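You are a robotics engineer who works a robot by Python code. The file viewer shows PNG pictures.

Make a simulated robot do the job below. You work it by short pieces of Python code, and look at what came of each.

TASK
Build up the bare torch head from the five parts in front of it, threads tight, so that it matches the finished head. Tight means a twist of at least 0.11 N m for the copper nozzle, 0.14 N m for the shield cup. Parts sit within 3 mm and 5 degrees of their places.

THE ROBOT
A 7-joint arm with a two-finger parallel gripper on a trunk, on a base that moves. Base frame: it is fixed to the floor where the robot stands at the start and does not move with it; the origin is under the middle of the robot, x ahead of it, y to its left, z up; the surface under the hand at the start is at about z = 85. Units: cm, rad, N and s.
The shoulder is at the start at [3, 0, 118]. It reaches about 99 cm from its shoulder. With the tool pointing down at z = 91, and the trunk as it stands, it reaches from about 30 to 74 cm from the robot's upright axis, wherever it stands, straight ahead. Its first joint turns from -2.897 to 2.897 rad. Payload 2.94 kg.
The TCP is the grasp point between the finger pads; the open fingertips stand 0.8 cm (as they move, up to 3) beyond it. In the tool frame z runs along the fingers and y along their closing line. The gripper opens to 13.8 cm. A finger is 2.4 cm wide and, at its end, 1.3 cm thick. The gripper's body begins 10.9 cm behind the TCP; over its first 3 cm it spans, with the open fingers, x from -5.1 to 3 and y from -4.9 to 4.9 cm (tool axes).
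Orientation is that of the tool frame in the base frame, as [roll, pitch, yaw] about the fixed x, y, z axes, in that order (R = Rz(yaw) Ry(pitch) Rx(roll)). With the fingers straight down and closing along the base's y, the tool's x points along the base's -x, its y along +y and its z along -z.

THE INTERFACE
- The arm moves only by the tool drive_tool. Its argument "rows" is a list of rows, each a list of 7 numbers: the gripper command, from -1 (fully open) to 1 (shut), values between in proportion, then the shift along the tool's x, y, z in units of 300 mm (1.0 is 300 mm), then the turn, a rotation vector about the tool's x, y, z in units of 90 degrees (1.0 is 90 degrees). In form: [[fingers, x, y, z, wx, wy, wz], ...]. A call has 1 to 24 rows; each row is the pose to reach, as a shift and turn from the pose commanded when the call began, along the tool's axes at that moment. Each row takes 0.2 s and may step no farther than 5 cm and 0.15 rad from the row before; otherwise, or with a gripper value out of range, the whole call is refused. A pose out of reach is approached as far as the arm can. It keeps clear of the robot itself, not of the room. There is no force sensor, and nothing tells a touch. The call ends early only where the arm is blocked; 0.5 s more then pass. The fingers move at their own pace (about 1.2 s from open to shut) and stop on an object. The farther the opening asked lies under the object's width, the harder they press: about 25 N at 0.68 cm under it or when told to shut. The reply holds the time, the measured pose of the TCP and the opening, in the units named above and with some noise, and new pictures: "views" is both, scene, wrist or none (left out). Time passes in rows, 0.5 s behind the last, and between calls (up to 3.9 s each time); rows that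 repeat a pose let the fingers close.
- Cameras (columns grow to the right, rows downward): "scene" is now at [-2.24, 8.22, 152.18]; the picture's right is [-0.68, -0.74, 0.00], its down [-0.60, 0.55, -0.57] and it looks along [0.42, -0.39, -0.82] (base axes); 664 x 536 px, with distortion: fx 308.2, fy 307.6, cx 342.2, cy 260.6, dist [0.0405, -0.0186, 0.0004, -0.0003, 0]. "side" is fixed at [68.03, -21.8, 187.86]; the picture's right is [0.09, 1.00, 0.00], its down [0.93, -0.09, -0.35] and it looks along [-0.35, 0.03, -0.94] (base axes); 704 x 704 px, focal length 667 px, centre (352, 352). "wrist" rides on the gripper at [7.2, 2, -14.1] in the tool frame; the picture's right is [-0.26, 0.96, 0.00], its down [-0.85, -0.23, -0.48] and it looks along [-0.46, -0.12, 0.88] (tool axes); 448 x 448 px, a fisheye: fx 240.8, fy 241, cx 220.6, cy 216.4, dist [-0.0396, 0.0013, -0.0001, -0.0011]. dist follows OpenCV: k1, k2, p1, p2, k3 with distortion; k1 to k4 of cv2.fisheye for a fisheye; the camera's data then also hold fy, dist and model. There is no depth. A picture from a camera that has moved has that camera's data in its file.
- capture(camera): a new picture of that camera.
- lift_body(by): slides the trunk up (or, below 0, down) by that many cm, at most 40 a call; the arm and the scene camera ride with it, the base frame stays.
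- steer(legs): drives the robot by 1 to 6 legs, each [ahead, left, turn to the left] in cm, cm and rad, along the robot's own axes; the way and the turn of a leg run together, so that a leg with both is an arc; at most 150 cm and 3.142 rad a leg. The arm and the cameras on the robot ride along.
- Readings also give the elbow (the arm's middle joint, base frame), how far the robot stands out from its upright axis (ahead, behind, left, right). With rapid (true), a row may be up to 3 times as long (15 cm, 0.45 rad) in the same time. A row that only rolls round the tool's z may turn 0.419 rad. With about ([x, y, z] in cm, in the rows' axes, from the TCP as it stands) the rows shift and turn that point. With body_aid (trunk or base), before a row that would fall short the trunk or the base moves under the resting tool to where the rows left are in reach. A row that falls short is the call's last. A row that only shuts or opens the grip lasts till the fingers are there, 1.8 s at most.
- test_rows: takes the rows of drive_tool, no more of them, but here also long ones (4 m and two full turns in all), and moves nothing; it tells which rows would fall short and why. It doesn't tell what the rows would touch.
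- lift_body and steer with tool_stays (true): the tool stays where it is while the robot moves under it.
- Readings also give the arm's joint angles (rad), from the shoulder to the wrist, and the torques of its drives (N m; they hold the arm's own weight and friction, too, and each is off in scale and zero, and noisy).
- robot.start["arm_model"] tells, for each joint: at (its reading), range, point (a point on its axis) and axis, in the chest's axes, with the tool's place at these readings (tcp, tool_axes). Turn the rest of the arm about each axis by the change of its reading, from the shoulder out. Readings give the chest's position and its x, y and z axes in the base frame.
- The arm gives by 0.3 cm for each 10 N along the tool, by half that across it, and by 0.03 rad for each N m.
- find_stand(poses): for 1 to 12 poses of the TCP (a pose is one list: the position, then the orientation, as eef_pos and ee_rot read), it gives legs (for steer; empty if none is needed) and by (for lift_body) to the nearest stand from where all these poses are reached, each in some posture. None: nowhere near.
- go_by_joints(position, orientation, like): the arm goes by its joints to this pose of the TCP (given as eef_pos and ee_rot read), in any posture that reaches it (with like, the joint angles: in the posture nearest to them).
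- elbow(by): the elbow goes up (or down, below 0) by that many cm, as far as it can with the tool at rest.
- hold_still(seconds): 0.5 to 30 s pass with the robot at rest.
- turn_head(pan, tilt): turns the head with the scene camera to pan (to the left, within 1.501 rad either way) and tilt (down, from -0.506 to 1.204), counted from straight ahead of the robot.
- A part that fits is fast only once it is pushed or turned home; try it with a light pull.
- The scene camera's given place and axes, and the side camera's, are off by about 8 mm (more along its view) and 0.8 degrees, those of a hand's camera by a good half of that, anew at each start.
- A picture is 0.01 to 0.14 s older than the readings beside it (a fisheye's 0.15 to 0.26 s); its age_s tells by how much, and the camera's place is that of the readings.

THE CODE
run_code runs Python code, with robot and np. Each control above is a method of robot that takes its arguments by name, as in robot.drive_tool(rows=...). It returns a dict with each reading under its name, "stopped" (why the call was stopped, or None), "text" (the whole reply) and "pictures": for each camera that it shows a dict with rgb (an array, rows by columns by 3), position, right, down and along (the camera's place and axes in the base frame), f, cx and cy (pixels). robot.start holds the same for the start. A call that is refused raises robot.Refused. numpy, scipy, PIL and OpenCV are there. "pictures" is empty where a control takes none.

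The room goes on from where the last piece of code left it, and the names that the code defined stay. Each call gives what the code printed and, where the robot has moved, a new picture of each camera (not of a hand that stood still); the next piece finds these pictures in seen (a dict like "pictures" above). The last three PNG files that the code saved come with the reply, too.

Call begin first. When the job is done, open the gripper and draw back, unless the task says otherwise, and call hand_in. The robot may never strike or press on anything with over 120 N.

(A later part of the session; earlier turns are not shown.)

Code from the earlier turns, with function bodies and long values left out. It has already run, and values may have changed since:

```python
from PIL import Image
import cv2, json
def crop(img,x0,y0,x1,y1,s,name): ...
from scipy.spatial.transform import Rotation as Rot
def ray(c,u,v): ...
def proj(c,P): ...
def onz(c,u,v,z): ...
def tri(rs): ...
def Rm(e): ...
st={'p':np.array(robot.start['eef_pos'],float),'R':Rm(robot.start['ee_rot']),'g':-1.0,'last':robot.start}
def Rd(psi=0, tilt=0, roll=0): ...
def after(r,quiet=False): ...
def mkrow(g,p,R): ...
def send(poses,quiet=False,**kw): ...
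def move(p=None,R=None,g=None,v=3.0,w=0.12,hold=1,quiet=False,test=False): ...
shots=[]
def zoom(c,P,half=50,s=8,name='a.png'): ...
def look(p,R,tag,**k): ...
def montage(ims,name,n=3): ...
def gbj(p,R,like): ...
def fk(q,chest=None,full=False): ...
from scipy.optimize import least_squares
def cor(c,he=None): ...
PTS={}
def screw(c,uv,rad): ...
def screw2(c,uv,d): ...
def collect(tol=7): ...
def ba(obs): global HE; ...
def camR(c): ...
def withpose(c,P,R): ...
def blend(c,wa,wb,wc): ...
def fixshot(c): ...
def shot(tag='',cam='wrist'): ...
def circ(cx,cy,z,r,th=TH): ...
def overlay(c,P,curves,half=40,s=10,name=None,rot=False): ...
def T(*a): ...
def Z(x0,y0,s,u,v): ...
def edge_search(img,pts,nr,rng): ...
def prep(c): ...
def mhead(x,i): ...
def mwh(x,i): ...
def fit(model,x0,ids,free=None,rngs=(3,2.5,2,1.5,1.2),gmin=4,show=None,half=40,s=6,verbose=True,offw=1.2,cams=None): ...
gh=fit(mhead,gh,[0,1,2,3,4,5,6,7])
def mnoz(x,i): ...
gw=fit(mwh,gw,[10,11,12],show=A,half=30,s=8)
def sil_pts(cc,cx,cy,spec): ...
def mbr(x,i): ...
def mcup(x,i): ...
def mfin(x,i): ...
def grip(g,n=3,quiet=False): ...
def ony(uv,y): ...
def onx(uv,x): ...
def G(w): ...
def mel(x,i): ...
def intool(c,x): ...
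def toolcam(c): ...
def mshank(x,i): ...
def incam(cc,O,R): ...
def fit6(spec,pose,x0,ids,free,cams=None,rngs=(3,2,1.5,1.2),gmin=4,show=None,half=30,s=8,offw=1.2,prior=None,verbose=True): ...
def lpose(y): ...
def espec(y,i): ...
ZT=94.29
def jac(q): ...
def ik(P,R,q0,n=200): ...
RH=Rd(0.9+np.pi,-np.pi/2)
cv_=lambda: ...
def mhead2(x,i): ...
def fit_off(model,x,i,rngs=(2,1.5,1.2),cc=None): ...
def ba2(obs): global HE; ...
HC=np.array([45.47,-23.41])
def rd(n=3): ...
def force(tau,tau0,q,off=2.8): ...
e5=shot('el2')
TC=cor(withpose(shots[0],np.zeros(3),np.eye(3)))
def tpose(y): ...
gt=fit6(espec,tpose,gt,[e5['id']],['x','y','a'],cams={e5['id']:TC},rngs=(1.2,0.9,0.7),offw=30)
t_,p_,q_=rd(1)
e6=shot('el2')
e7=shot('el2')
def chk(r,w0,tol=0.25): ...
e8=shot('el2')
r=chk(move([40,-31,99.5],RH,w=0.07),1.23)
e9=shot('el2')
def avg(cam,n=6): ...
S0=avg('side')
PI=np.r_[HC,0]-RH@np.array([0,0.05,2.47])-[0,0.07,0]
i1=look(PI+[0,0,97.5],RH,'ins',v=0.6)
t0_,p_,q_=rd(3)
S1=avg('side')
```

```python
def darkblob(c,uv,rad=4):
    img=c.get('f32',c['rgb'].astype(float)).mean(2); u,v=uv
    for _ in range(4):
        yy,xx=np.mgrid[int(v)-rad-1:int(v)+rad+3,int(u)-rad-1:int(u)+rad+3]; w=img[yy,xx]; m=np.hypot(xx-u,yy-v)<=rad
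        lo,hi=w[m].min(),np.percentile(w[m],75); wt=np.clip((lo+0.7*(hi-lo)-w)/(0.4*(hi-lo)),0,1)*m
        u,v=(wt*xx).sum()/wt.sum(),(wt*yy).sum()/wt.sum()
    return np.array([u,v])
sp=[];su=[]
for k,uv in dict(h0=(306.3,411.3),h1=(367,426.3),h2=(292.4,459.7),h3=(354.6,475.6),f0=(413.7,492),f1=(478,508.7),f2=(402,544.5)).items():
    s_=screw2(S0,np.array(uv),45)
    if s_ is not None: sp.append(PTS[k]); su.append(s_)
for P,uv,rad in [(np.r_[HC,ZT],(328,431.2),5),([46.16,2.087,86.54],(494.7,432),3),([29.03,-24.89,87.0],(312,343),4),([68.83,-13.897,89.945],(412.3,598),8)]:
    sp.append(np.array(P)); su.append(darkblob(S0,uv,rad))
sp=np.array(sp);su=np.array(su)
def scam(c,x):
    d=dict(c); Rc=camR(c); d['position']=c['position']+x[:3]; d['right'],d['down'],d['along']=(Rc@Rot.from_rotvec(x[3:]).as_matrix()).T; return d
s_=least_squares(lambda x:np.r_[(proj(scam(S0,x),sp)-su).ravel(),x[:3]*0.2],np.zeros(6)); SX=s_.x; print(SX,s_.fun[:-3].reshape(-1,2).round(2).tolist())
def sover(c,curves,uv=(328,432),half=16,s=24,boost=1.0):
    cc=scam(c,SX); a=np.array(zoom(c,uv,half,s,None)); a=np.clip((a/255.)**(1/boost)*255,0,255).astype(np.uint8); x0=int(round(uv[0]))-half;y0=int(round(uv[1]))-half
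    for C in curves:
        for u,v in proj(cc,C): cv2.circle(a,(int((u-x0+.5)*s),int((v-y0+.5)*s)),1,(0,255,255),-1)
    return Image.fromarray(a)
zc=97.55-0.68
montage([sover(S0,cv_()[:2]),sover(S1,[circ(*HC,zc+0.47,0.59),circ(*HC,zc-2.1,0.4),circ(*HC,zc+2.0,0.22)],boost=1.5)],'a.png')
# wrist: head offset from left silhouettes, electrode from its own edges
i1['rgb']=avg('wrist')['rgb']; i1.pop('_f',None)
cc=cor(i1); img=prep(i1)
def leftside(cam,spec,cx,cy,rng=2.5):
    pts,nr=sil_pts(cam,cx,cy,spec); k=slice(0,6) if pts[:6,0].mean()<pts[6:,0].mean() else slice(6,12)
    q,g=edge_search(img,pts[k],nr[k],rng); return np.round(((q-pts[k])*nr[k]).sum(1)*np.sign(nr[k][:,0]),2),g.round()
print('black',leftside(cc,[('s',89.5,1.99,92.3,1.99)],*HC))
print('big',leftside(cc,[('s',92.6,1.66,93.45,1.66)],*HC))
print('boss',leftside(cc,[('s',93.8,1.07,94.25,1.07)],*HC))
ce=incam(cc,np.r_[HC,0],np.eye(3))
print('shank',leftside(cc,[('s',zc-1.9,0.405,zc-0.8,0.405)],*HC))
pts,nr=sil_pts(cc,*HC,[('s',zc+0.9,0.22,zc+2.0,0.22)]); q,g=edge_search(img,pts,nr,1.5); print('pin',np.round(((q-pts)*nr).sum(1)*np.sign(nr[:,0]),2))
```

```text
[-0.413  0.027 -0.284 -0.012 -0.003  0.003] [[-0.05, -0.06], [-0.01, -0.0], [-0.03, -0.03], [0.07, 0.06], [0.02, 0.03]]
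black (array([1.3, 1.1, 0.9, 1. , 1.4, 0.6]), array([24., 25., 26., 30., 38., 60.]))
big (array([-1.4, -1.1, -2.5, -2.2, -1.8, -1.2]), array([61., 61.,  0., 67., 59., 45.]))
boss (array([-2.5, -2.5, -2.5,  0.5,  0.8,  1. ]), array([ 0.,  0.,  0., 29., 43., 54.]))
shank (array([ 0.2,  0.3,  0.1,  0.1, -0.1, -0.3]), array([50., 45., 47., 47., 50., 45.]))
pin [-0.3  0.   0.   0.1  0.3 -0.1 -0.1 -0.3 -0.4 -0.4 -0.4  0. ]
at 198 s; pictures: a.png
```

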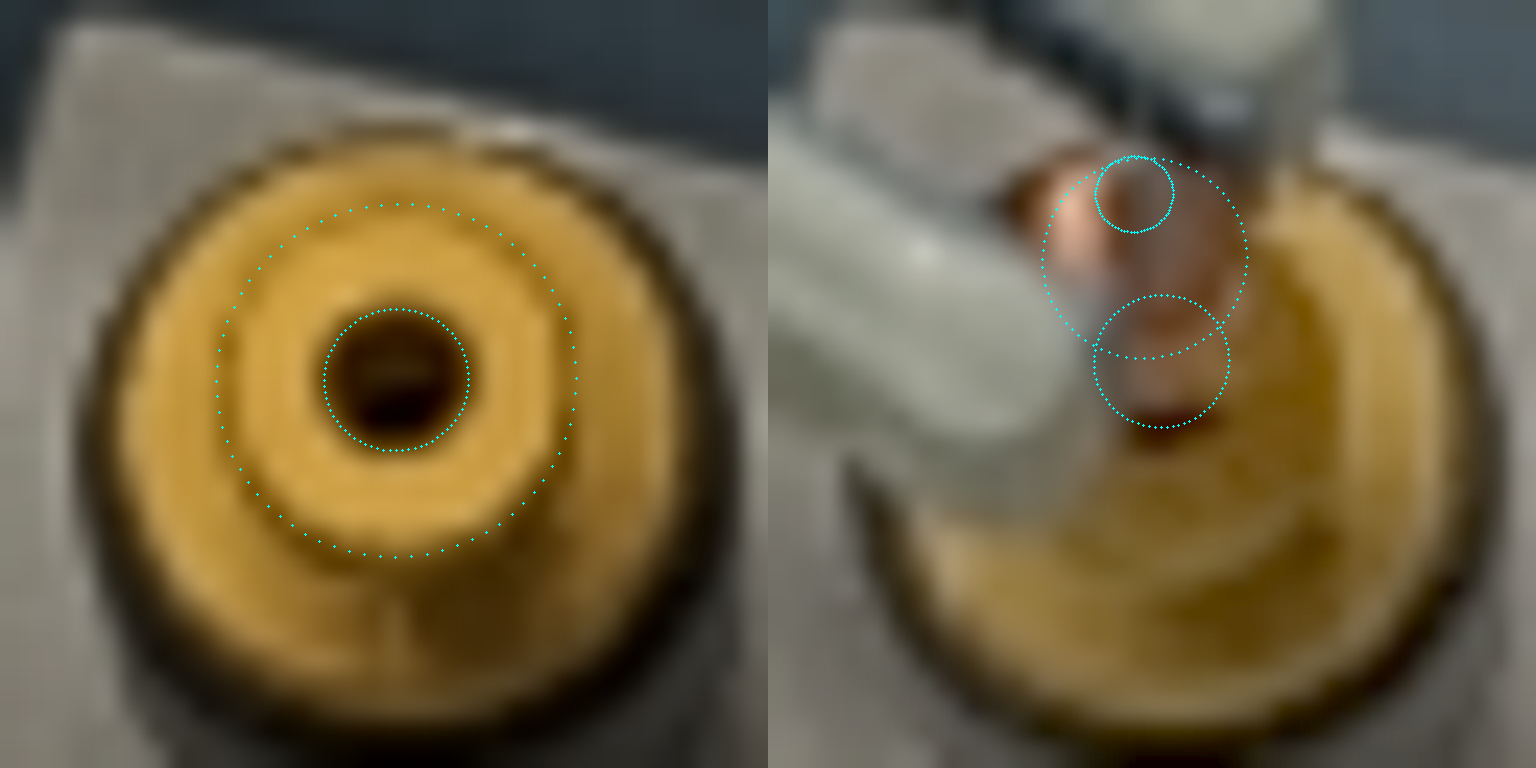

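```python
PI=PI+[0.09,0,0]
move(PI+[0,0,97.4],quiet=True); t0_,p_,q_=rd(3)
def probe(pxy,zs,t0,lim=3.0,off=2.5,n=2,w0=None):
    for z in zs:
        r=move(np.r_[pxy[:2],z],v=0.2,quiet=True); t_,p_,q_=rd(n); F=force(t_,t0,q_,off); print(round(z,2),'pos',p_,'F',F.round(1),'t7',t_[6].round(3),'w',st['last']['gripper_width'])
        if r['stopped'] or np.linalg.norm(F)>lim: return False
    return True
probe(PI,[97.2,97.1,97.0,96.9,96.8,96.7,96.55,96.4],t0_)
i2=shot('ins'); S2=avg('side',3)
montage([zoom(i2,(222,212),30,10,None),sover(S2,[],s=19)],'a.png')
```

```text
97.2 pos [ 44.05  -25.36   97.165] F [ 0.1  0.2 -0. ] t7 -0.005 w 1.23
97.1 pos [ 44.06 -25.39  96.94] F [0.2 0.2 0.1] t7 -0.035 w 1.23
97.0 pos [ 43.92  -25.38   96.845] F [ 0.1  0.1 -0.1] t7 -0.045 w 1.23
96.9 pos [ 43.92 -25.38  96.84] F [0.  0.2 0. ] t7 -0.045 w 1.23
96.8 pos [ 43.98 -25.46  96.86] F [0.3 0.6 0. ] t7 -0.03 w 1.23
96.7 pos [ 43.99 -25.42  96.51] F [ 0.1 -0.1 -0.1] t7 -0.01 w 1.23
96.55 pos [ 44.1  -25.45  96.44] F [ 0.1 -0.  -0.1] t7 -0.025 w 1.23
96.4 pos [ 43.94  -25.41   96.355] F [-0.1 -0.  -0.1] t7 -0.015 w 1.23
at 212 s; pictures: scene, wrist, side, a.png
```

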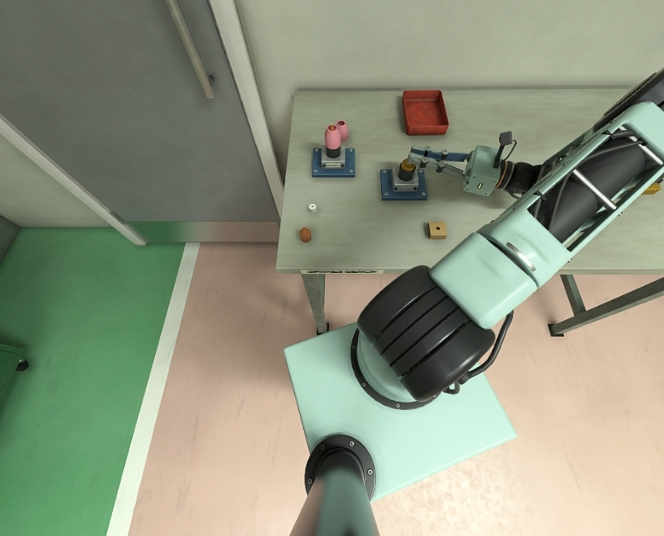

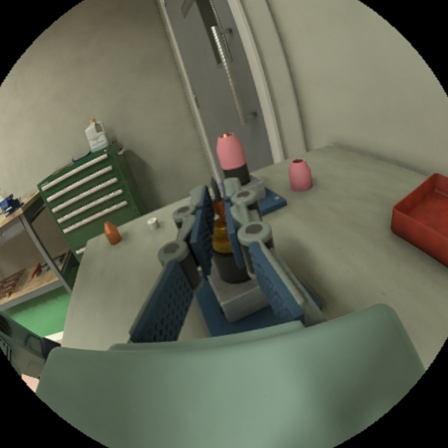

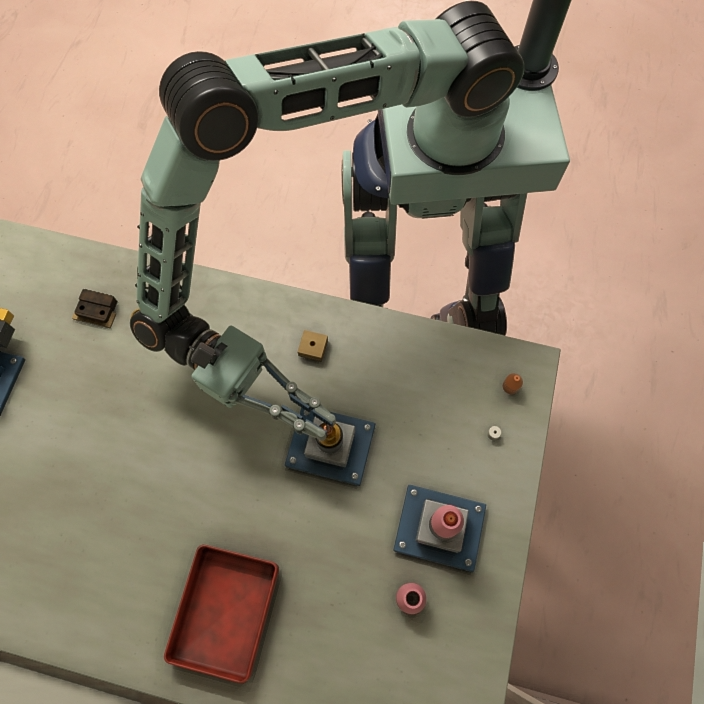

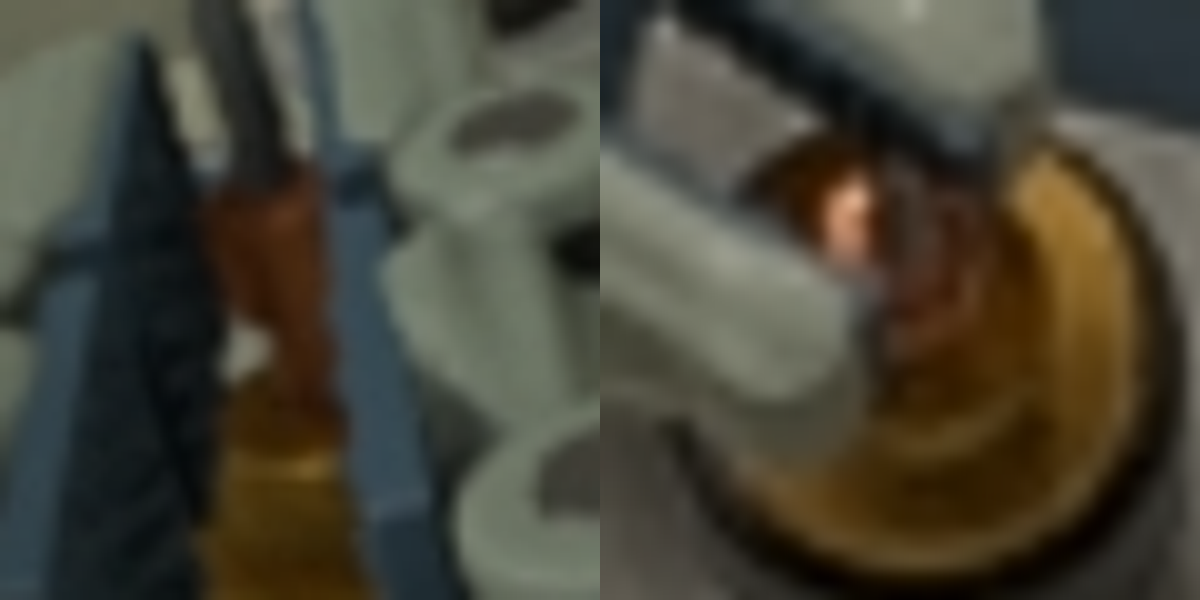

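```python
probe(PI,[96.2,96.0,95.85,95.7,95.6,95.5,95.4,95.3,95.2],t0_,lim=5)
i3=shot('ins'); S2=avg('side',3)
montage([zoom(i3,(222,212),30,10,None),sover(S2,[],s=19)],'a.png')
```

```text
96.2 pos [ 44.07  -25.3    96.195] F [-0.  -0.  -0.1] t7 -0.025 w 1.23
96.0 pos [ 43.94  -25.4    96.055] F [ 0.1  0.1 -0.1] t7 -0.02 w 1.23
95.85 pos [ 43.96 -25.48  95.95] F [ 0.1  0.1 -0. ] t7 -0.05 w 1.23
95.7 pos [ 44.    -25.36   95.775] F [ 0.1  0.1 -0.1] t7 -0.035 w 1.23
95.6 pos [ 43.92  -25.4    95.645] F [-0.1 -0.  -0. ] t7 -0.02 w 1.23
95.5 pos [ 44.03 -25.48  95.58] F [0.1 0.  0.8] t7 -0.01 w 1.23
95.4 pos [ 44.03 -25.48  95.57] F [-0.  -0.3  2.8] t7 -0.02 w 1.23
95.3 pos [ 44.03 -25.49  95.57] F [ 0.1 -0.4  4.9] t7 -0.045 w 1.23
95.2 pos [ 44.03 -25.49  95.56] F [-0.1 -0.7  7.1] t7 -0.02 w 1.23
at 226 s; pictures: scene, wrist, side, a.png
```

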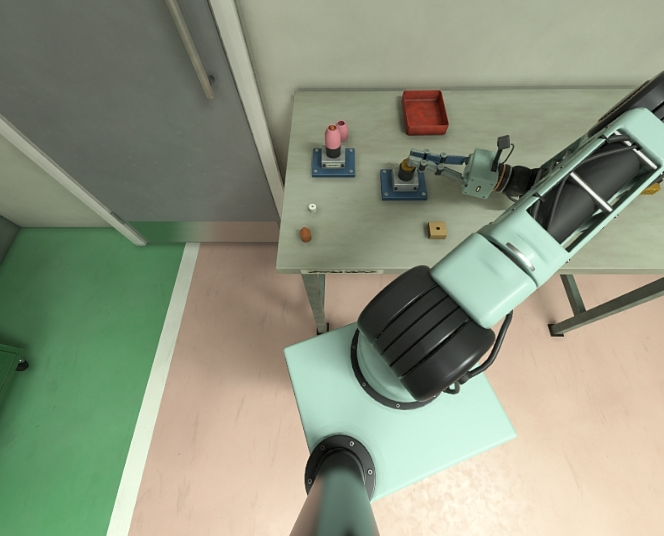

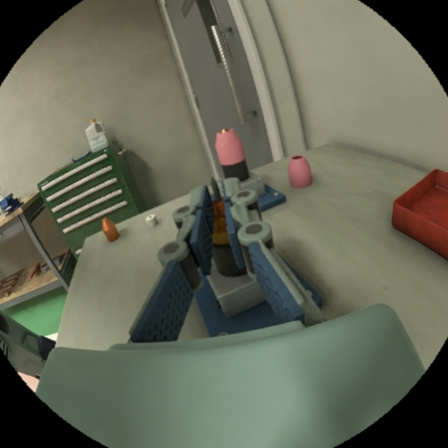

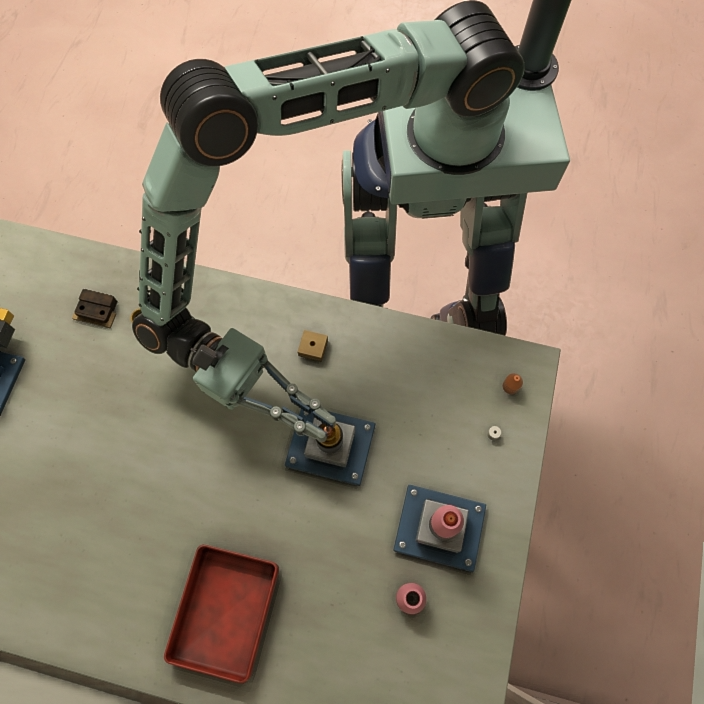

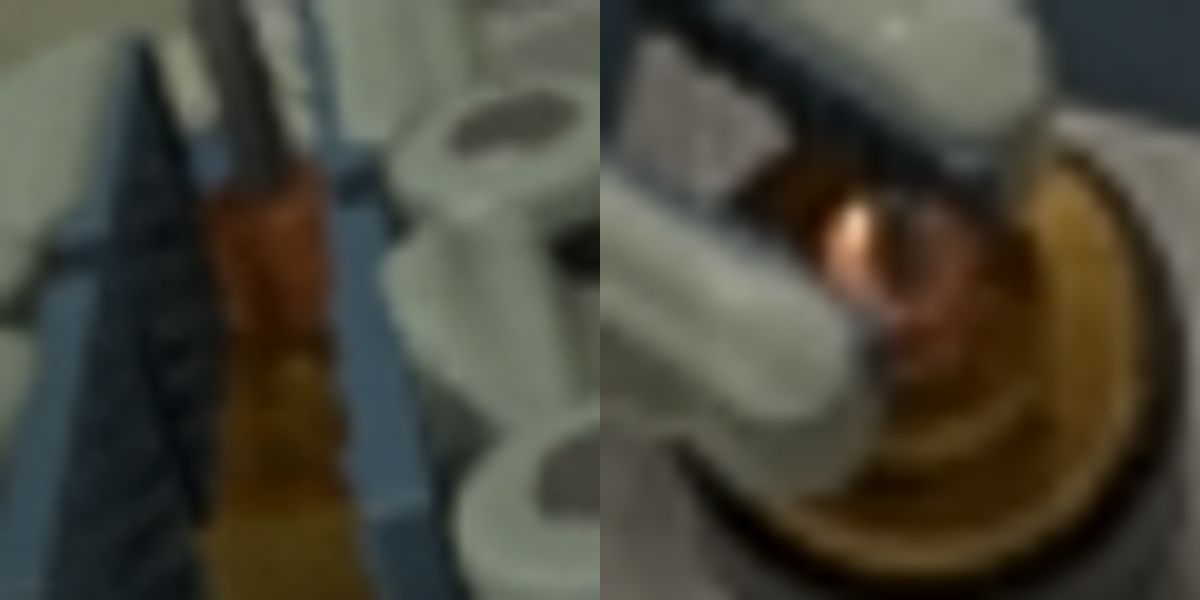

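```python
move(PI+[0,0,95.58],v=0.2,quiet=True); t_,p_,q_=rd(2); print(force(t_,t0_,q_))
grip(G(1.6),2); grip(G(2.4),2); grip(G(8),4)
i4=look(PI+[0,0,96.2],RH,'seat',v=0.4)
i4['rgb']=avg('wrist',4)['rgb']; i4.pop('_f',None)
def mseat(x,i):
    return mhead2(gh,i)+[('s',x['e0']+.1,0.585,x['e0']+0.95,0.585),('c',x['e0'],0.585,'near'),('s',x['e0']+1.3,0.22,x['e0']+2.45,0.22),('s',x['e0']+2.47,0.22,x['e0']+2.96,0.03)]
gs=fit(mseat,dict(x=HC[0],y=HC[1],e0=94.29),[i4['id']],free=['e0'],offw=0.01,show='a.png',half=45,s=10,rngs=(2,1.5,1))
zoom(i4,proj(cor(i4),np.r_[HC,95])[0],40,11,'b.png')
```

```text
[ 0.685  0.514 -3.409]
t 228.9 pos [ 43.9  -25.27  95.66] err [-0.085  0.114  0.08 ] rerr [-0.002  0.001  0.002] w 1.55 q [1.262 1.264 0.232 1.48  1.009 1.592 0.459]
t 229.7 pos [ 43.89 -25.28  95.65] err [-0.095  0.104  0.07 ] rerr [-0.002  0.002  0.   ] w 2.38 q [1.262 1.264 0.232 1.48  1.009 1.592 0.459]
t 231.3 pos [ 43.89 -25.28  95.65] err [-0.095  0.104  0.07 ] rerr [-0.001  0.     0.001] w 7.93 q [1.262 1.264 0.232 1.48  1.009 1.592 0.459]
t 232.2 pos [ 44.   -25.33  96.18] err [ 0.015  0.054 -0.02 ] rerr [-0.002  0.002  0.   ] w 7.93 q [1.262 1.248 0.234 1.489 1.011 1.592 0.464]
{'x': 45.47, 'y': -23.41, 'e0': 94.419} rms 0.26 off [[1.5, 1.9]]
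b.png shot 49 origin 181 170 scale 11
at 233 s; pictures: scene, wrist, side, a.png, b.png
```

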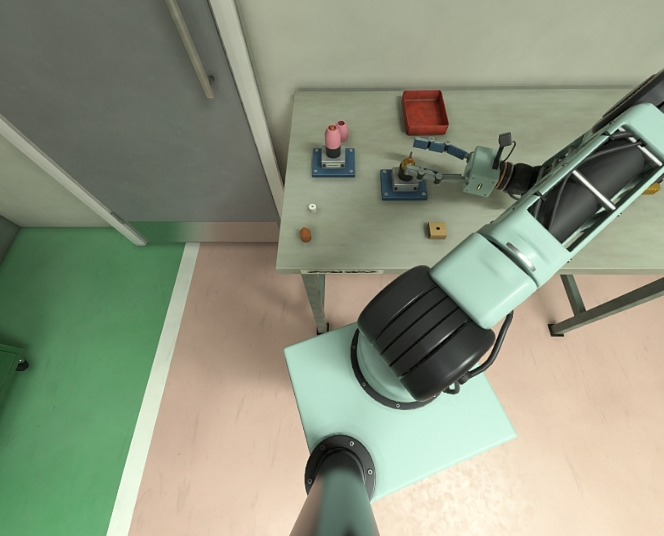

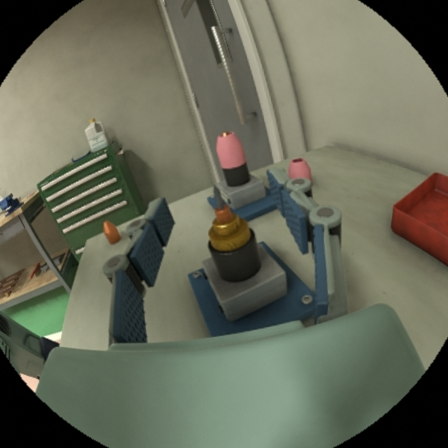

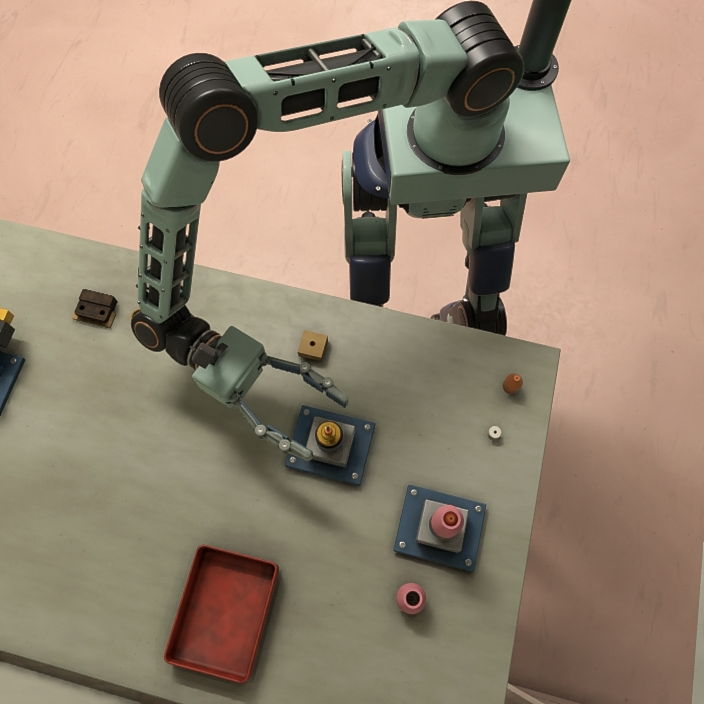

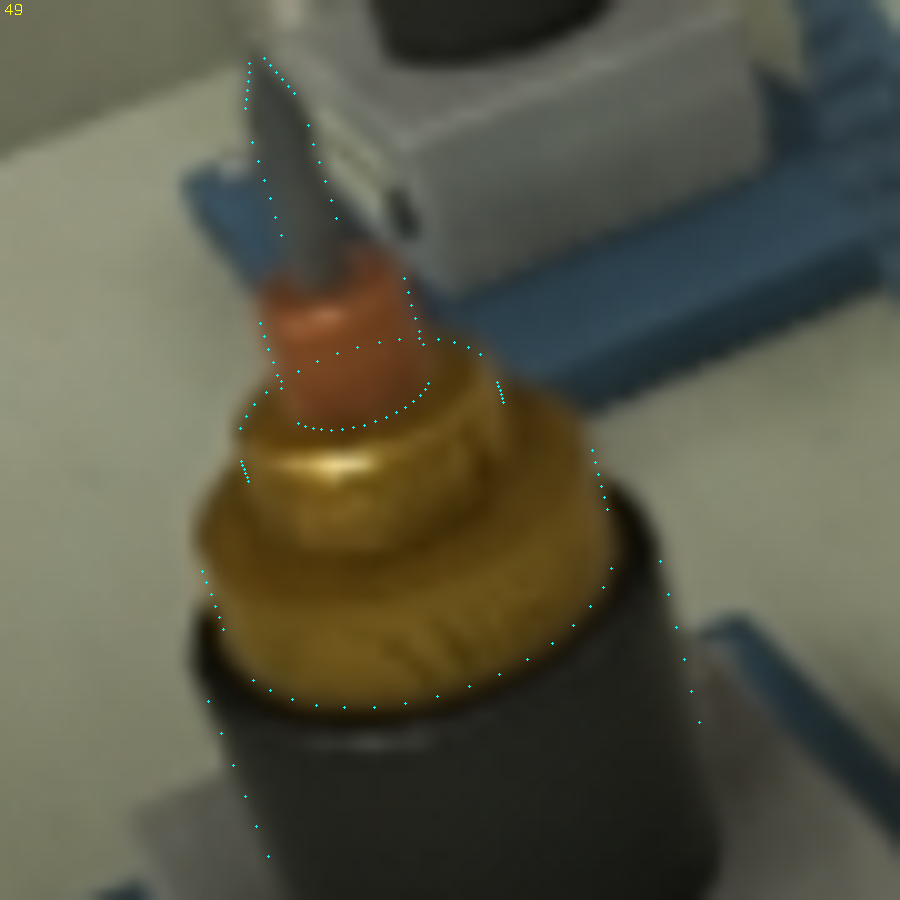

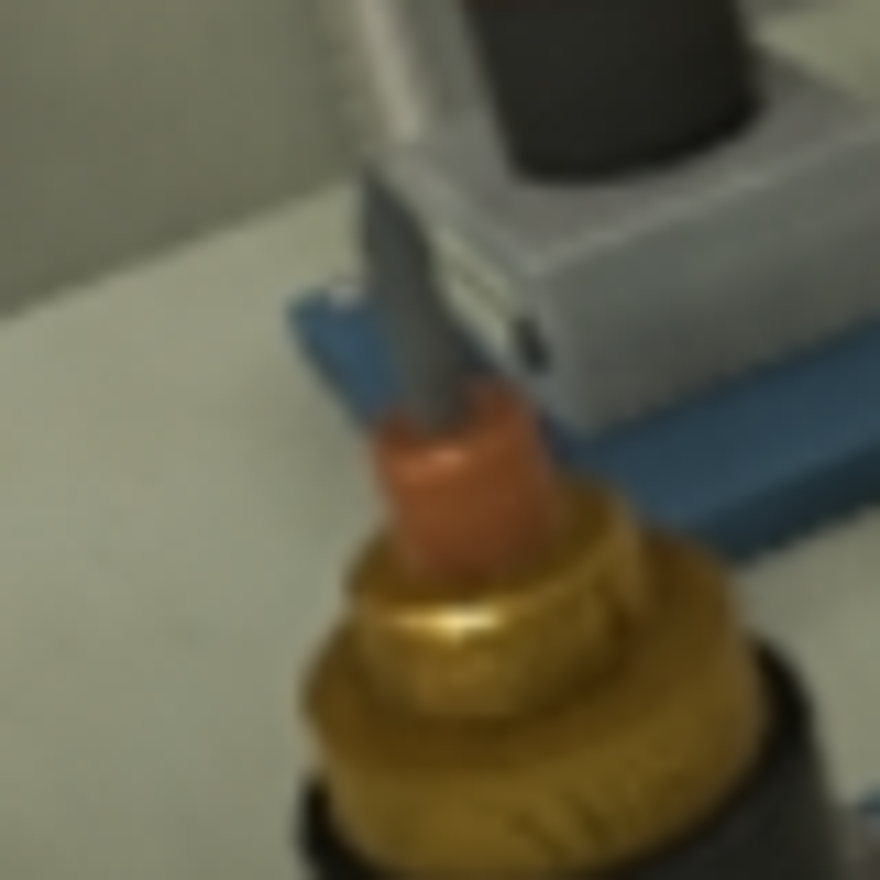

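```python
move(st['p']-RH[:,2]*5+[0,0,1],v=1.5,quiet=True)
move([40,-31,103],quiet=True)
move([38,-33,104],Rd(-2.24,-0.8),quiet=True); move([38,-30,105],Rd(-2.24),quiet=True)
move([40,-12,105],Rd(-0.3),g=G(5))
WC=np.array([gw['x'],gw['y']])
move(np.r_[WC,100],Rd(0.0),quiet=True)
w1=look(np.r_[WC,91],Rd(0.9),'wh',v=2); w2=look(np.r_[WC,91],Rd(-0.9),'wh'); w3=look(np.r_[WC,91],Rd(0.0),'wh')
def mwh(x,i):
    return [('c',x['z1'],x['r'],'far'),('c',x['z1'],x['r'],'near'),('c',x['z1'],x['rh'],'full')]
gw2=fit(mwh,gw,[w1['id'],w2['id'],w3['id']],free=['x','y','z1','r','rh'],show='a.png',half=24,s=10,rngs=(1.5,1.2,1))
```

```text
t 242.5 pos [ 40.12 -11.94 105.  ] err [0.12 0.06 0.  ] rerr [-0.001 -0.006  0.003] w 5.05 q [ 0.476  0.194  0.178  2.098 -0.044  0.848  0.023]
t 246.5 pos [46.15  2.13 90.88] err [-0.01   0.043 -0.12 ] rerr [ 0.     0.002 -0.003] w 5.05 q [ 0.316  0.618  0.438  2.032 -0.456  0.59  -0.461]
t 250.7 pos [46.19  2.1  90.92] err [ 0.03   0.013 -0.08 ] rerr [ 0.003 -0.001 -0.005] w 5.05 q [-0.045  0.569  0.     2.032  0.009  0.541  0.941]
t 253.3 pos [46.17  2.12 90.9 ] err [ 0.01   0.033 -0.1  ] rerr [ 0.001 -0.001  0.   ] w 5.05 q [ 0.145  0.581  0.23   2.032 -0.239  0.553  0.255]
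{'x': 46.198, 'y': 2.079, 'z0': 84.966, 'z1': 86.639, 'r': 0.938, 'rh': 0.237} rms 0.26 off [[-0.0, -0.3], [-0.0, 0.3], [0.5, -0.0]]
at 254 s; pictures: scene, wrist, side, a.png
```

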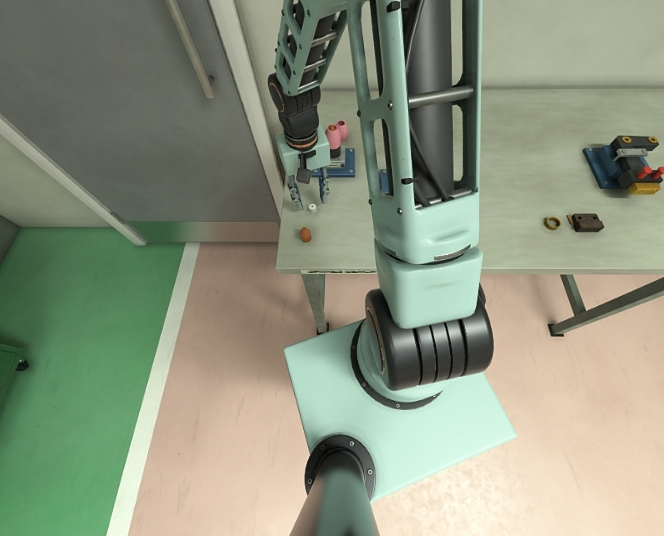

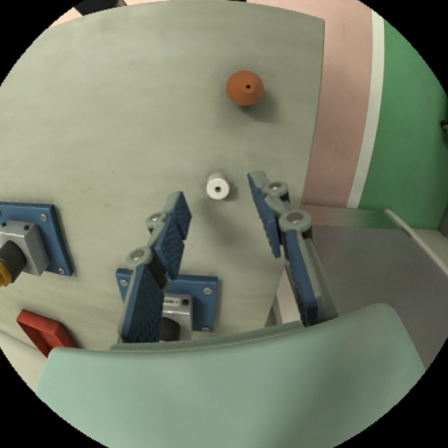

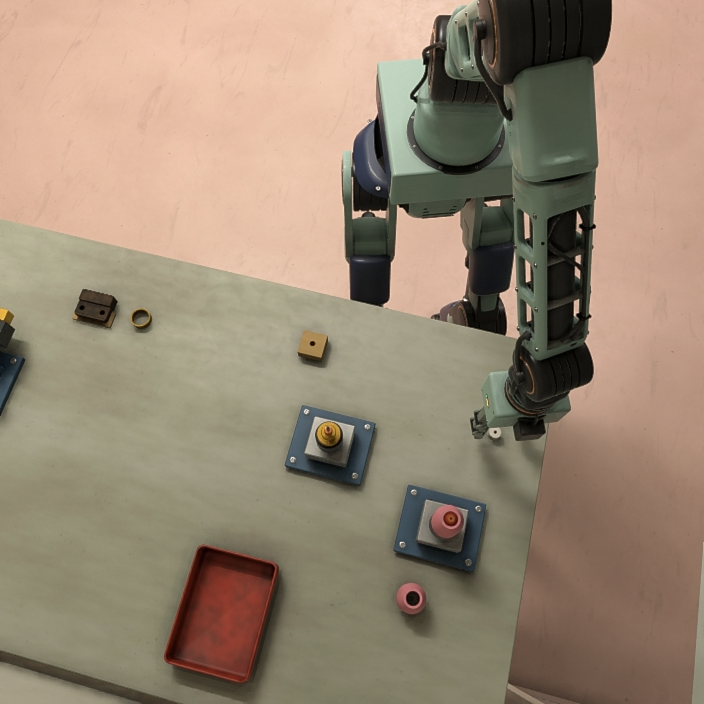

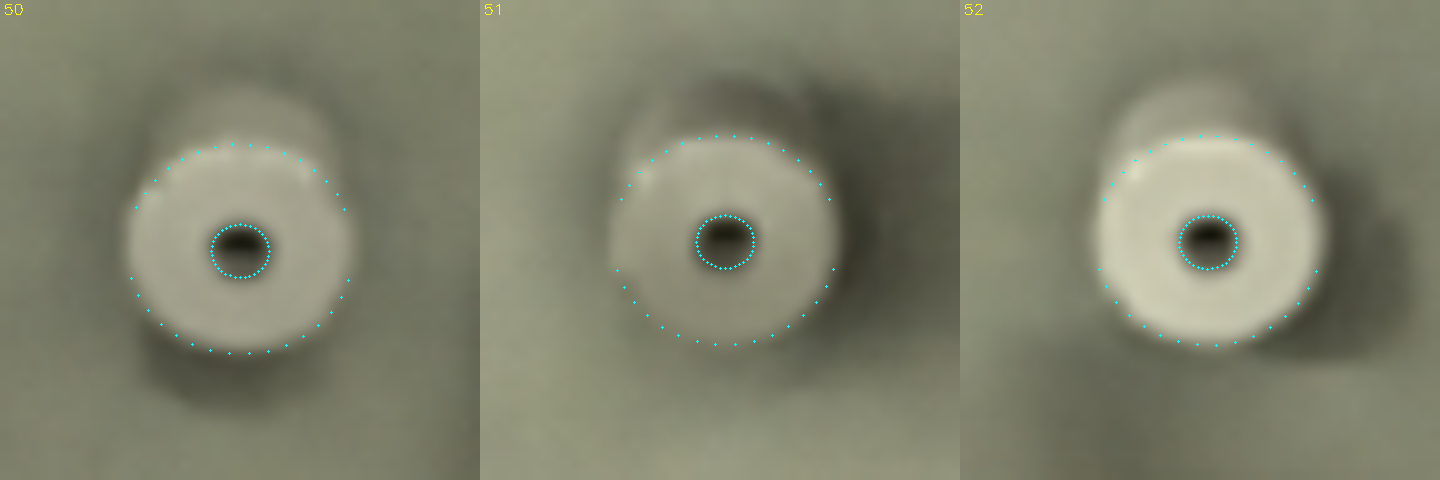

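```python
def TCd(c): return cor(withpose(c,np.zeros(3),Rd(0)))   # tool-fixed frame with z up: (-xt, yt, -zt)
def inhand(model,x,c,free=('x','y'),**k):
    return fit(model,x,[c['id']],free=list(free),cams={c['id']:TCd(c)},offw=30,**k)
grip(G(3.4),3,True)
w4=look([46.19,2.05,88.3],Rd(0),'wh',v=0.7)
hw=inhand(mwh,dict(x=0,y=0.05,z1=86.6-88.3,r=0.94,rh=0.237),w4,rngs=(2,1.5,1))
if abs(hw['x'])>0.06 or abs(hw['y']-0.05)>0.05:
    w4=look(st['p']+[hw['x'],hw['y']-0.05,0],Rd(0),'wh'); hw=inhand(mwh,hw|dict(x=0,y=0.05),w4,rngs=(2,1.5,1))
t0_,p_,q_=rd(2)
grip(G(2.4),2,True); grip(G(1.95),2); grip(G(1.55),2); r=grip(1.0,3); t_,p_,q_=rd(2); print(force(t_,t0_,q_))
ww=r['gripper_width']
w5=shot('wh'); chk(move(st['p']+[0,0,1.5],v=0.4),ww); w6=shot('wh')
def mwh2(x,i): return [('c',x['z1'],x['r'],np.linspace(-0.8,0.4,9)),('c',x['z1'],x['r'],np.pi+np.linspace(-0.8,0.4,9)),('c',x['z1'],x['rh'],'full')]
hw2=inhand(mwh2,hw,w6,rngs=(1.5,1,1),show='b.png',half=24,s=14)
montage([zoom(c_,(219,200),30,8,None) for c_ in (w4,w5,w6)],'a.png')
```

```text
t 256.1 pos [46.18  2.06 88.31] err [-0.01  0.01  0.01] rerr [ 0.    -0.001 -0.005] w 3.45 q [ 0.122  0.644  0.204  2.03  -0.258  0.492  0.272]
{'x': 0.106, 'y': 0.004, 'z1': -1.7, 'r': 0.94, 'rh': 0.237} rms 0.29 off [[0.0, 0.0]]
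t 257.3 pos [46.24  2.   88.18] err [-0.056 -0.004 -0.12 ] rerr [ 0.    -0.001 -0.005] w 3.45 q [ 0.127  0.644  0.204  2.026 -0.258  0.496  0.269]
{'x': -0.018, 'y': 0.149, 'z1': -1.7, 'r': 0.94, 'rh': 0.237} rms 0.33 off [[-0.0, 0.0]]
t 260.6 pos [46.23  2.01 88.18] err [-0.066  0.006 -0.12 ] rerr [ 0.    -0.001 -0.005] w 1.92 q [ 0.126  0.644  0.204  2.026 -0.258  0.496  0.269]
t 261.2 pos [46.24  2.01 88.18] err [-0.056  0.006 -0.12 ] rerr [ 0.    -0.001 -0.005] w 1.8 q [ 0.126  0.644  0.204  2.026 -0.258  0.496  0.269]
t 262.2 pos [46.24  2.01 88.18] err [-0.056  0.006 -0.12 ] rerr [ 0.    -0.001 -0.005] w 1.8 q [ 0.126  0.644  0.204  2.026 -0.258  0.496  0.269]
[0.009 0.062 0.047]
t 264.4 pos [46.3   2.12 89.74] err [ 0.004  0.116 -0.06 ] rerr [ 0.    -0.001 -0.005] w 1.8 q [ 0.134  0.609  0.216  2.028 -0.246  0.529  0.26 ]
{'x': -0.015, 'y': 0.042, 'z1': -1.7, 'r': 0.94, 'rh': 0.237} rms 0.28 off [[-0.0, -0.0]]
at 264 s; pictures: scene, wrist, side, b.png, a.png
```

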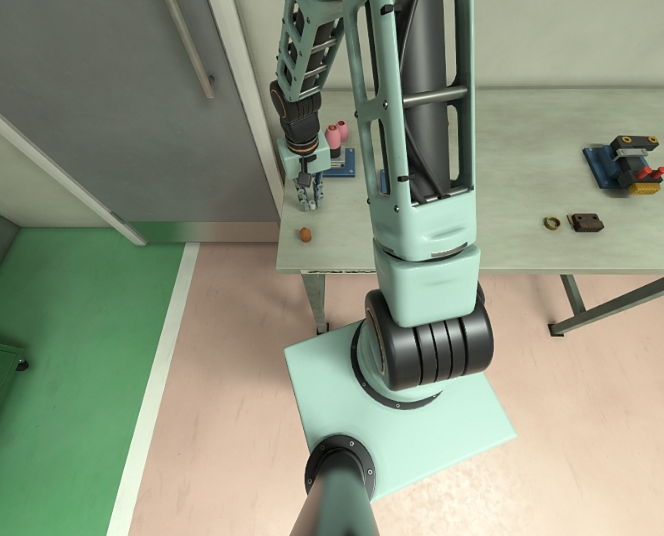

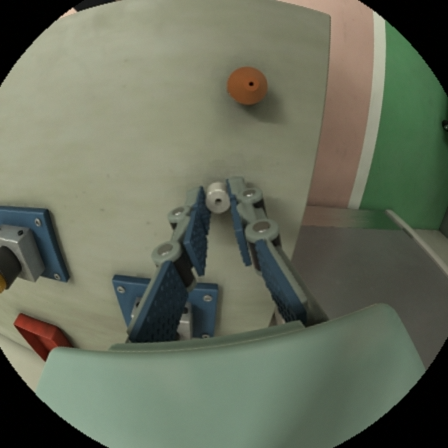

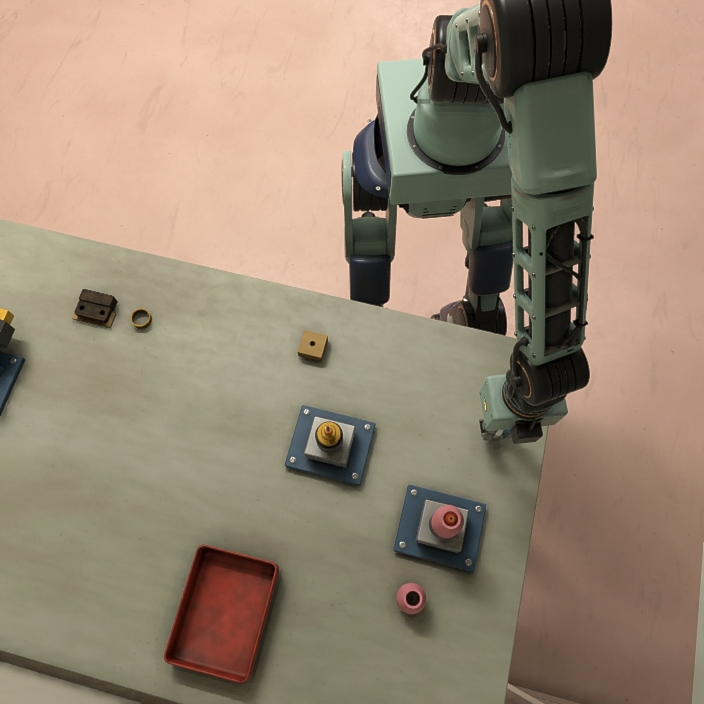

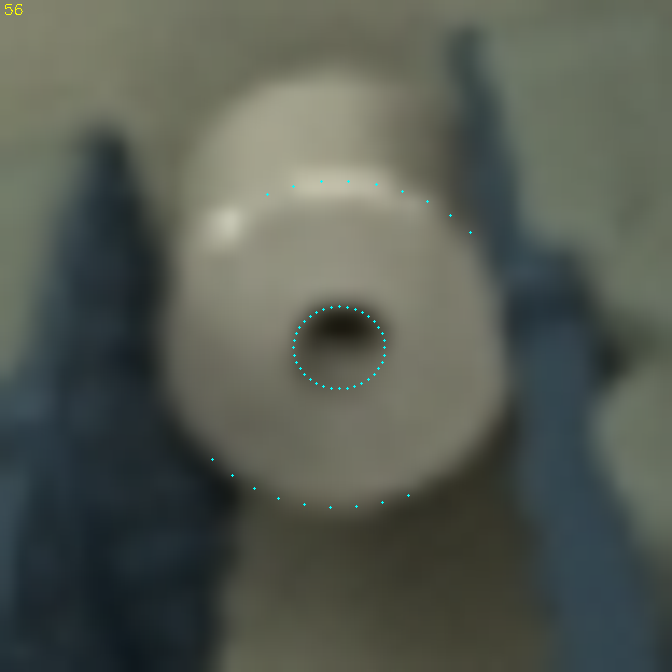

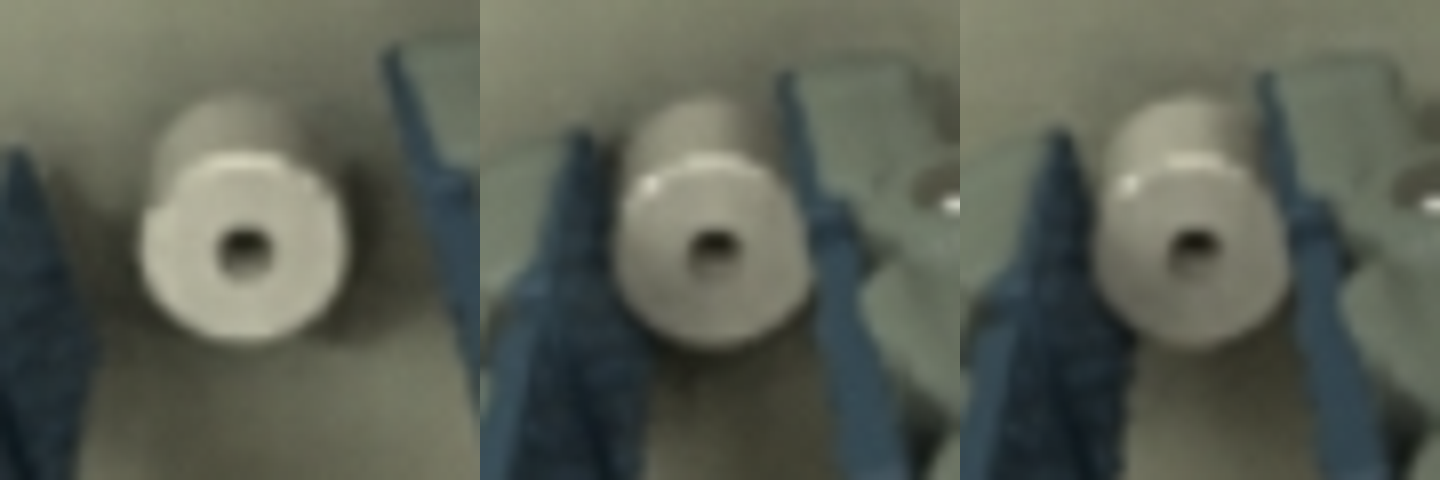

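```python
def refine(c,verbose=True):
    cc=cor(c); oo=[]
    for k,P in PTS.items():
        if k[0] not in 'hf' or k=='f3': continue
        uv=proj(cc,P)[0]; d=np.linalg.norm(P-cc['position'])
        if d>42 or np.hypot(uv[0]-220,uv[1]-216)>235: continue
        s=screw2(c,uv,d)
        if s is not None and np.linalg.norm(s-uv)<2.5: oo.append((k,s))
    def mk(d): return withpose(c,c['P']+d[:3],Rot.from_rotvec(d[3:]).as_matrix()@c['R'])
    if not oo: print('no screws'); return c['P'],c['R']
    f=lambda d:np.r_[((proj(cor(mk(d)),np.array([PTS[k] for k,_ in oo]))-np.array([s for _,s in oo]))/0.15).ravel(),d[:3]/0.06,d[3:]/0.0013]
    s=least_squares(f,np.zeros(6),loss='soft_l1',x_scale=[.05]*3+[.001]*3); d=s.x
    if verbose: print('screws',[k for k,_ in oo],'res',(s.fun[:-6]*0.15).round(1),'d',d[:3])
    return c['P']+d[:3],Rot.from_rotvec(d[3:]).as_matrix()@c['R']
def axis_err(c,h,z):
    P,R=refine(c); X=P+R@np.array([-h['x'],h['y'],z]); print('part at',X,'off',X[:2]-HC,'tilt',R[:2,2]); return X[:2]-HC
chk(move([42,-10,90],v=1.5,quiet=True),ww); chk(move([43,-14,101.5],v=1.5,quiet=True),ww)
PW=np.r_[HC-[hw2['x'],hw2['y']],0]
chk(move(PW+[0,0,101.5],v=1.2,quiet=True),ww)
w7=look(PW+[0,0,100.9],Rd(0),'wh',v=0.4); hw3=inhand(mwh2,hw2,w7,rngs=(1.5,1,1)); e_=axis_err(w7,hw3,3.3)
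overlay(w7,np.r_[HC,96],cv_(),40,11,'a.png')
```

```text
t 272.1 pos [ 45.48 -23.45 100.77] err [-0.005  0.002 -0.13 ] rerr [ 0.    -0.001 -0.005] w 1.8 q [ 0.717  0.496  0.271  1.798 -0.166  0.871 -0.367]
{'x': 0.041, 'y': 0.051, 'z1': -1.7, 'r': 0.94, 'rh': 0.237} rms 0.27 off [[-0.0, 0.0]]
screws ['h0', 'h1', 'h2', 'f0'] res [-0.1 -0.1  0.1  0.   0.  -0.  -0.   0. ] d [-0.066  0.002  0.017]
part at [ 45.476 -23.376  97.552] off [0.006 0.034] tilt [-0.     0.001]
at 273 s; pictures: scene, wrist, side, a.png
```

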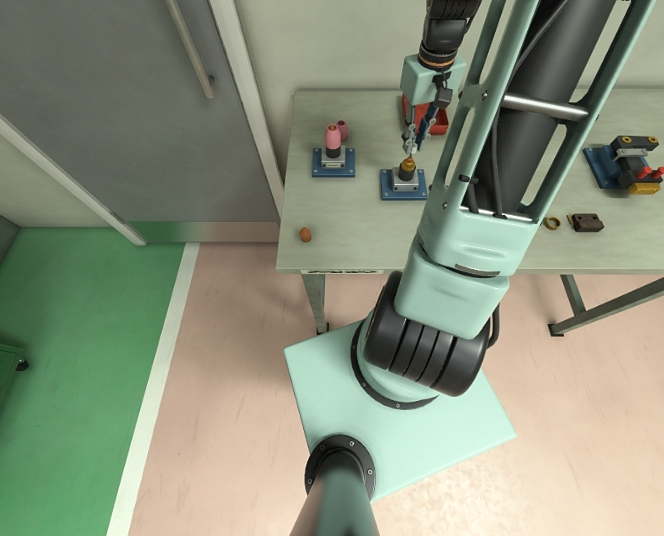

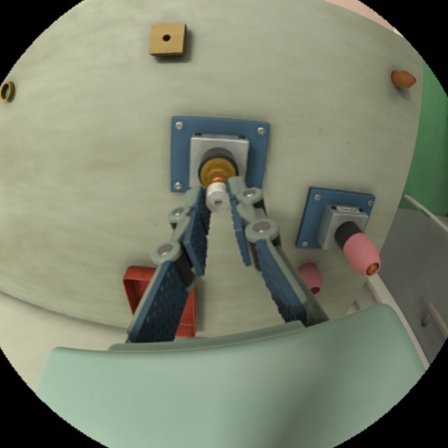

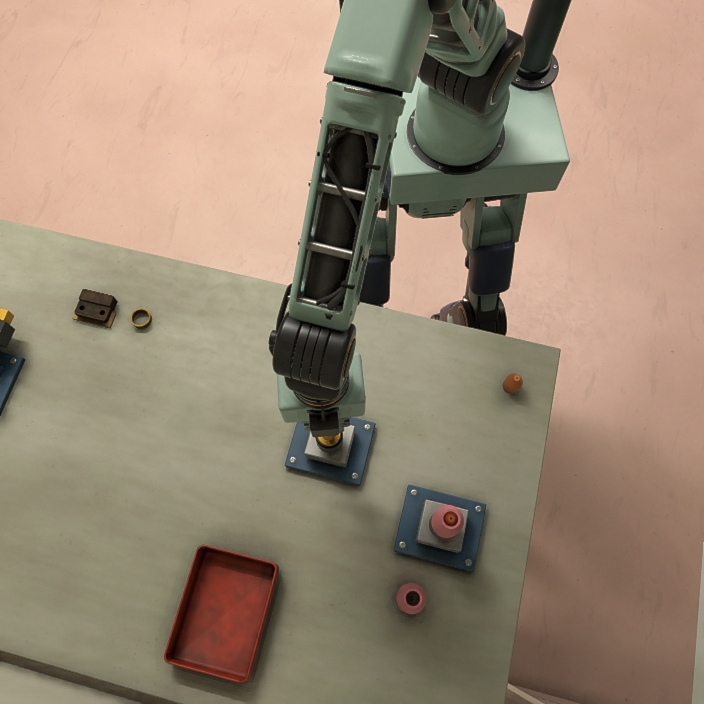

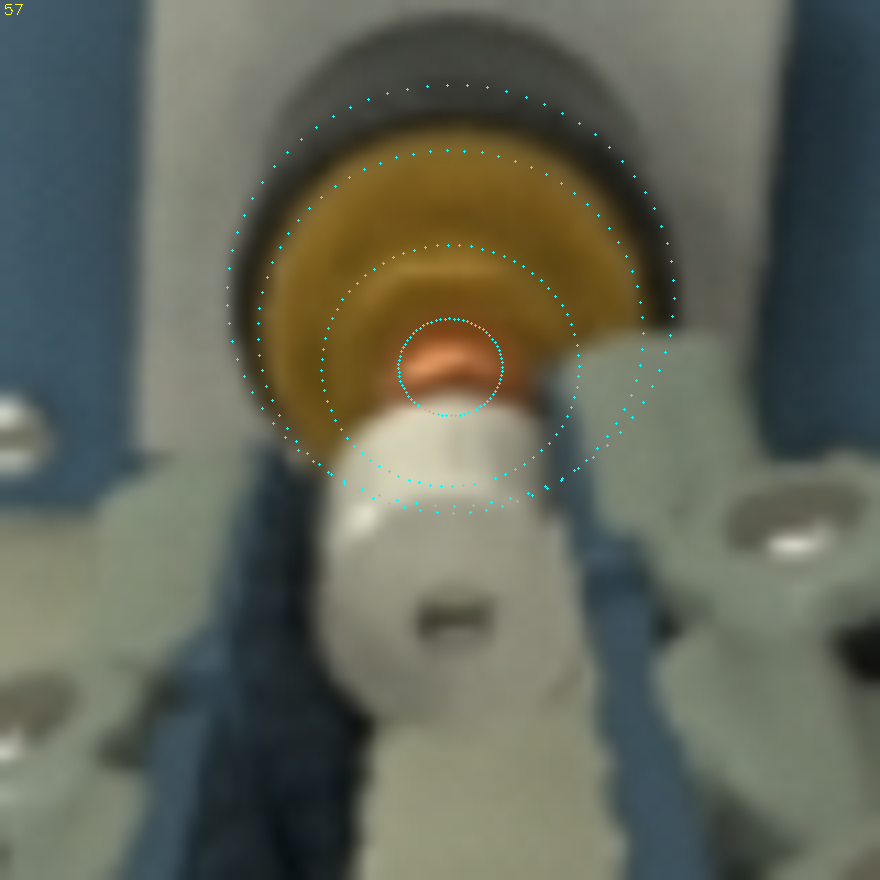

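```python
PW=PW+[0.03,-0.02,0]
move(PW+[0,0,100.6],quiet=True); t0_,p_,q_=rd(3)
ok=probe(PW,[100.3,100.0,99.75,99.55,99.4,99.25,99.1,98.9,98.7,98.55,98.4,98.25,98.1,97.95,97.8,97.7,97.6,97.5,97.4],t0_,lim=3.5,off=3,n=1)
w8=shot('wh'); zoom(w8,(219,200),36,12,'a.png')
```

```text
100.3 pos [ 45.49 -23.56 100.26] F [ 0.  -0.2 -0.2] t7 -0.04 w 1.8
100.0 pos [ 45.47 -23.42 100.05] F [ 0.1 -0.1  0.3] t7 -0.06 w 1.8
99.75 pos [ 45.46 -23.46  99.77] F [ 0.2 -0.1 -0.1] t7 -0.02 w 1.8
99.55 pos [ 45.45 -23.44  99.62] F [ 0.2 -0.1 -0.4] t7 -0.05 w 1.8
99.4 pos [ 45.56 -23.44  99.38] F [ 0.2 -0.  -0. ] t7 -0.04 w 1.8
99.25 pos [ 45.45 -23.35  99.37] F [ 0.1 -0.1 -0.2] t7 -0.01 w 1.8
99.1 pos [ 45.45 -23.36  99.11] F [ 0.2  0.  -0.1] t7 -0.01 w 1.8
98.9 pos [ 45.53 -23.48  99.06] F [ 0.9 -0.5  0.2] t7 -0.03 w 1.8
98.7 pos [ 45.54 -23.4   98.74] F [ 0.5 -0.1 -0.5] t7 -0.01 w 1.8
98.55 pos [ 45.58 -23.44  98.59] F [ 0.3 -0.2  0.3] t7 -0.04 w 1.8
98.4 pos [ 45.53 -23.33  98.53] F [ 0.3 -0.1  0. ] t7 -0.01 w 1.8
98.25 pos [ 45.62 -23.45  98.17] F [ 0.2 -0.2 -0.1] t7 -0.05 w 1.8
98.1 pos [ 45.57 -23.41  98.18] F [ 0.3 -0.   0.1] t7 -0.01 w 1.8
97.95 pos [ 45.47 -23.43  97.98] F [ 0.1 -0.3 -0.1] t7 -0.01 w 1.8
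97.8 pos [ 45.47 -23.34  97.76] F [ 0.2 -0.1  0.1] t7 -0.02 w 1.8
97.7 pos [ 45.54 -23.53  97.64] F [ 0.1 -0.2  0.2] t7 -0.03 w 1.8
97.6 pos [ 45.52 -23.43  97.6 ] F [ 0.2 -0.2  0.5] t7 -0.03 w 1.8
97.5 pos [ 45.52 -23.43  97.6 ] F [ 0.1 -0.2  2.5] t7 -0.03 w 1.8
97.4 pos [ 45.52 -23.43  97.6 ] F [-0.2 -0.   4.8] t7 -0.03 w 1.8
a.png shot 58 origin 183 164 scale 12
at 295 s; pictures: scene, wrist, side, a.png
```

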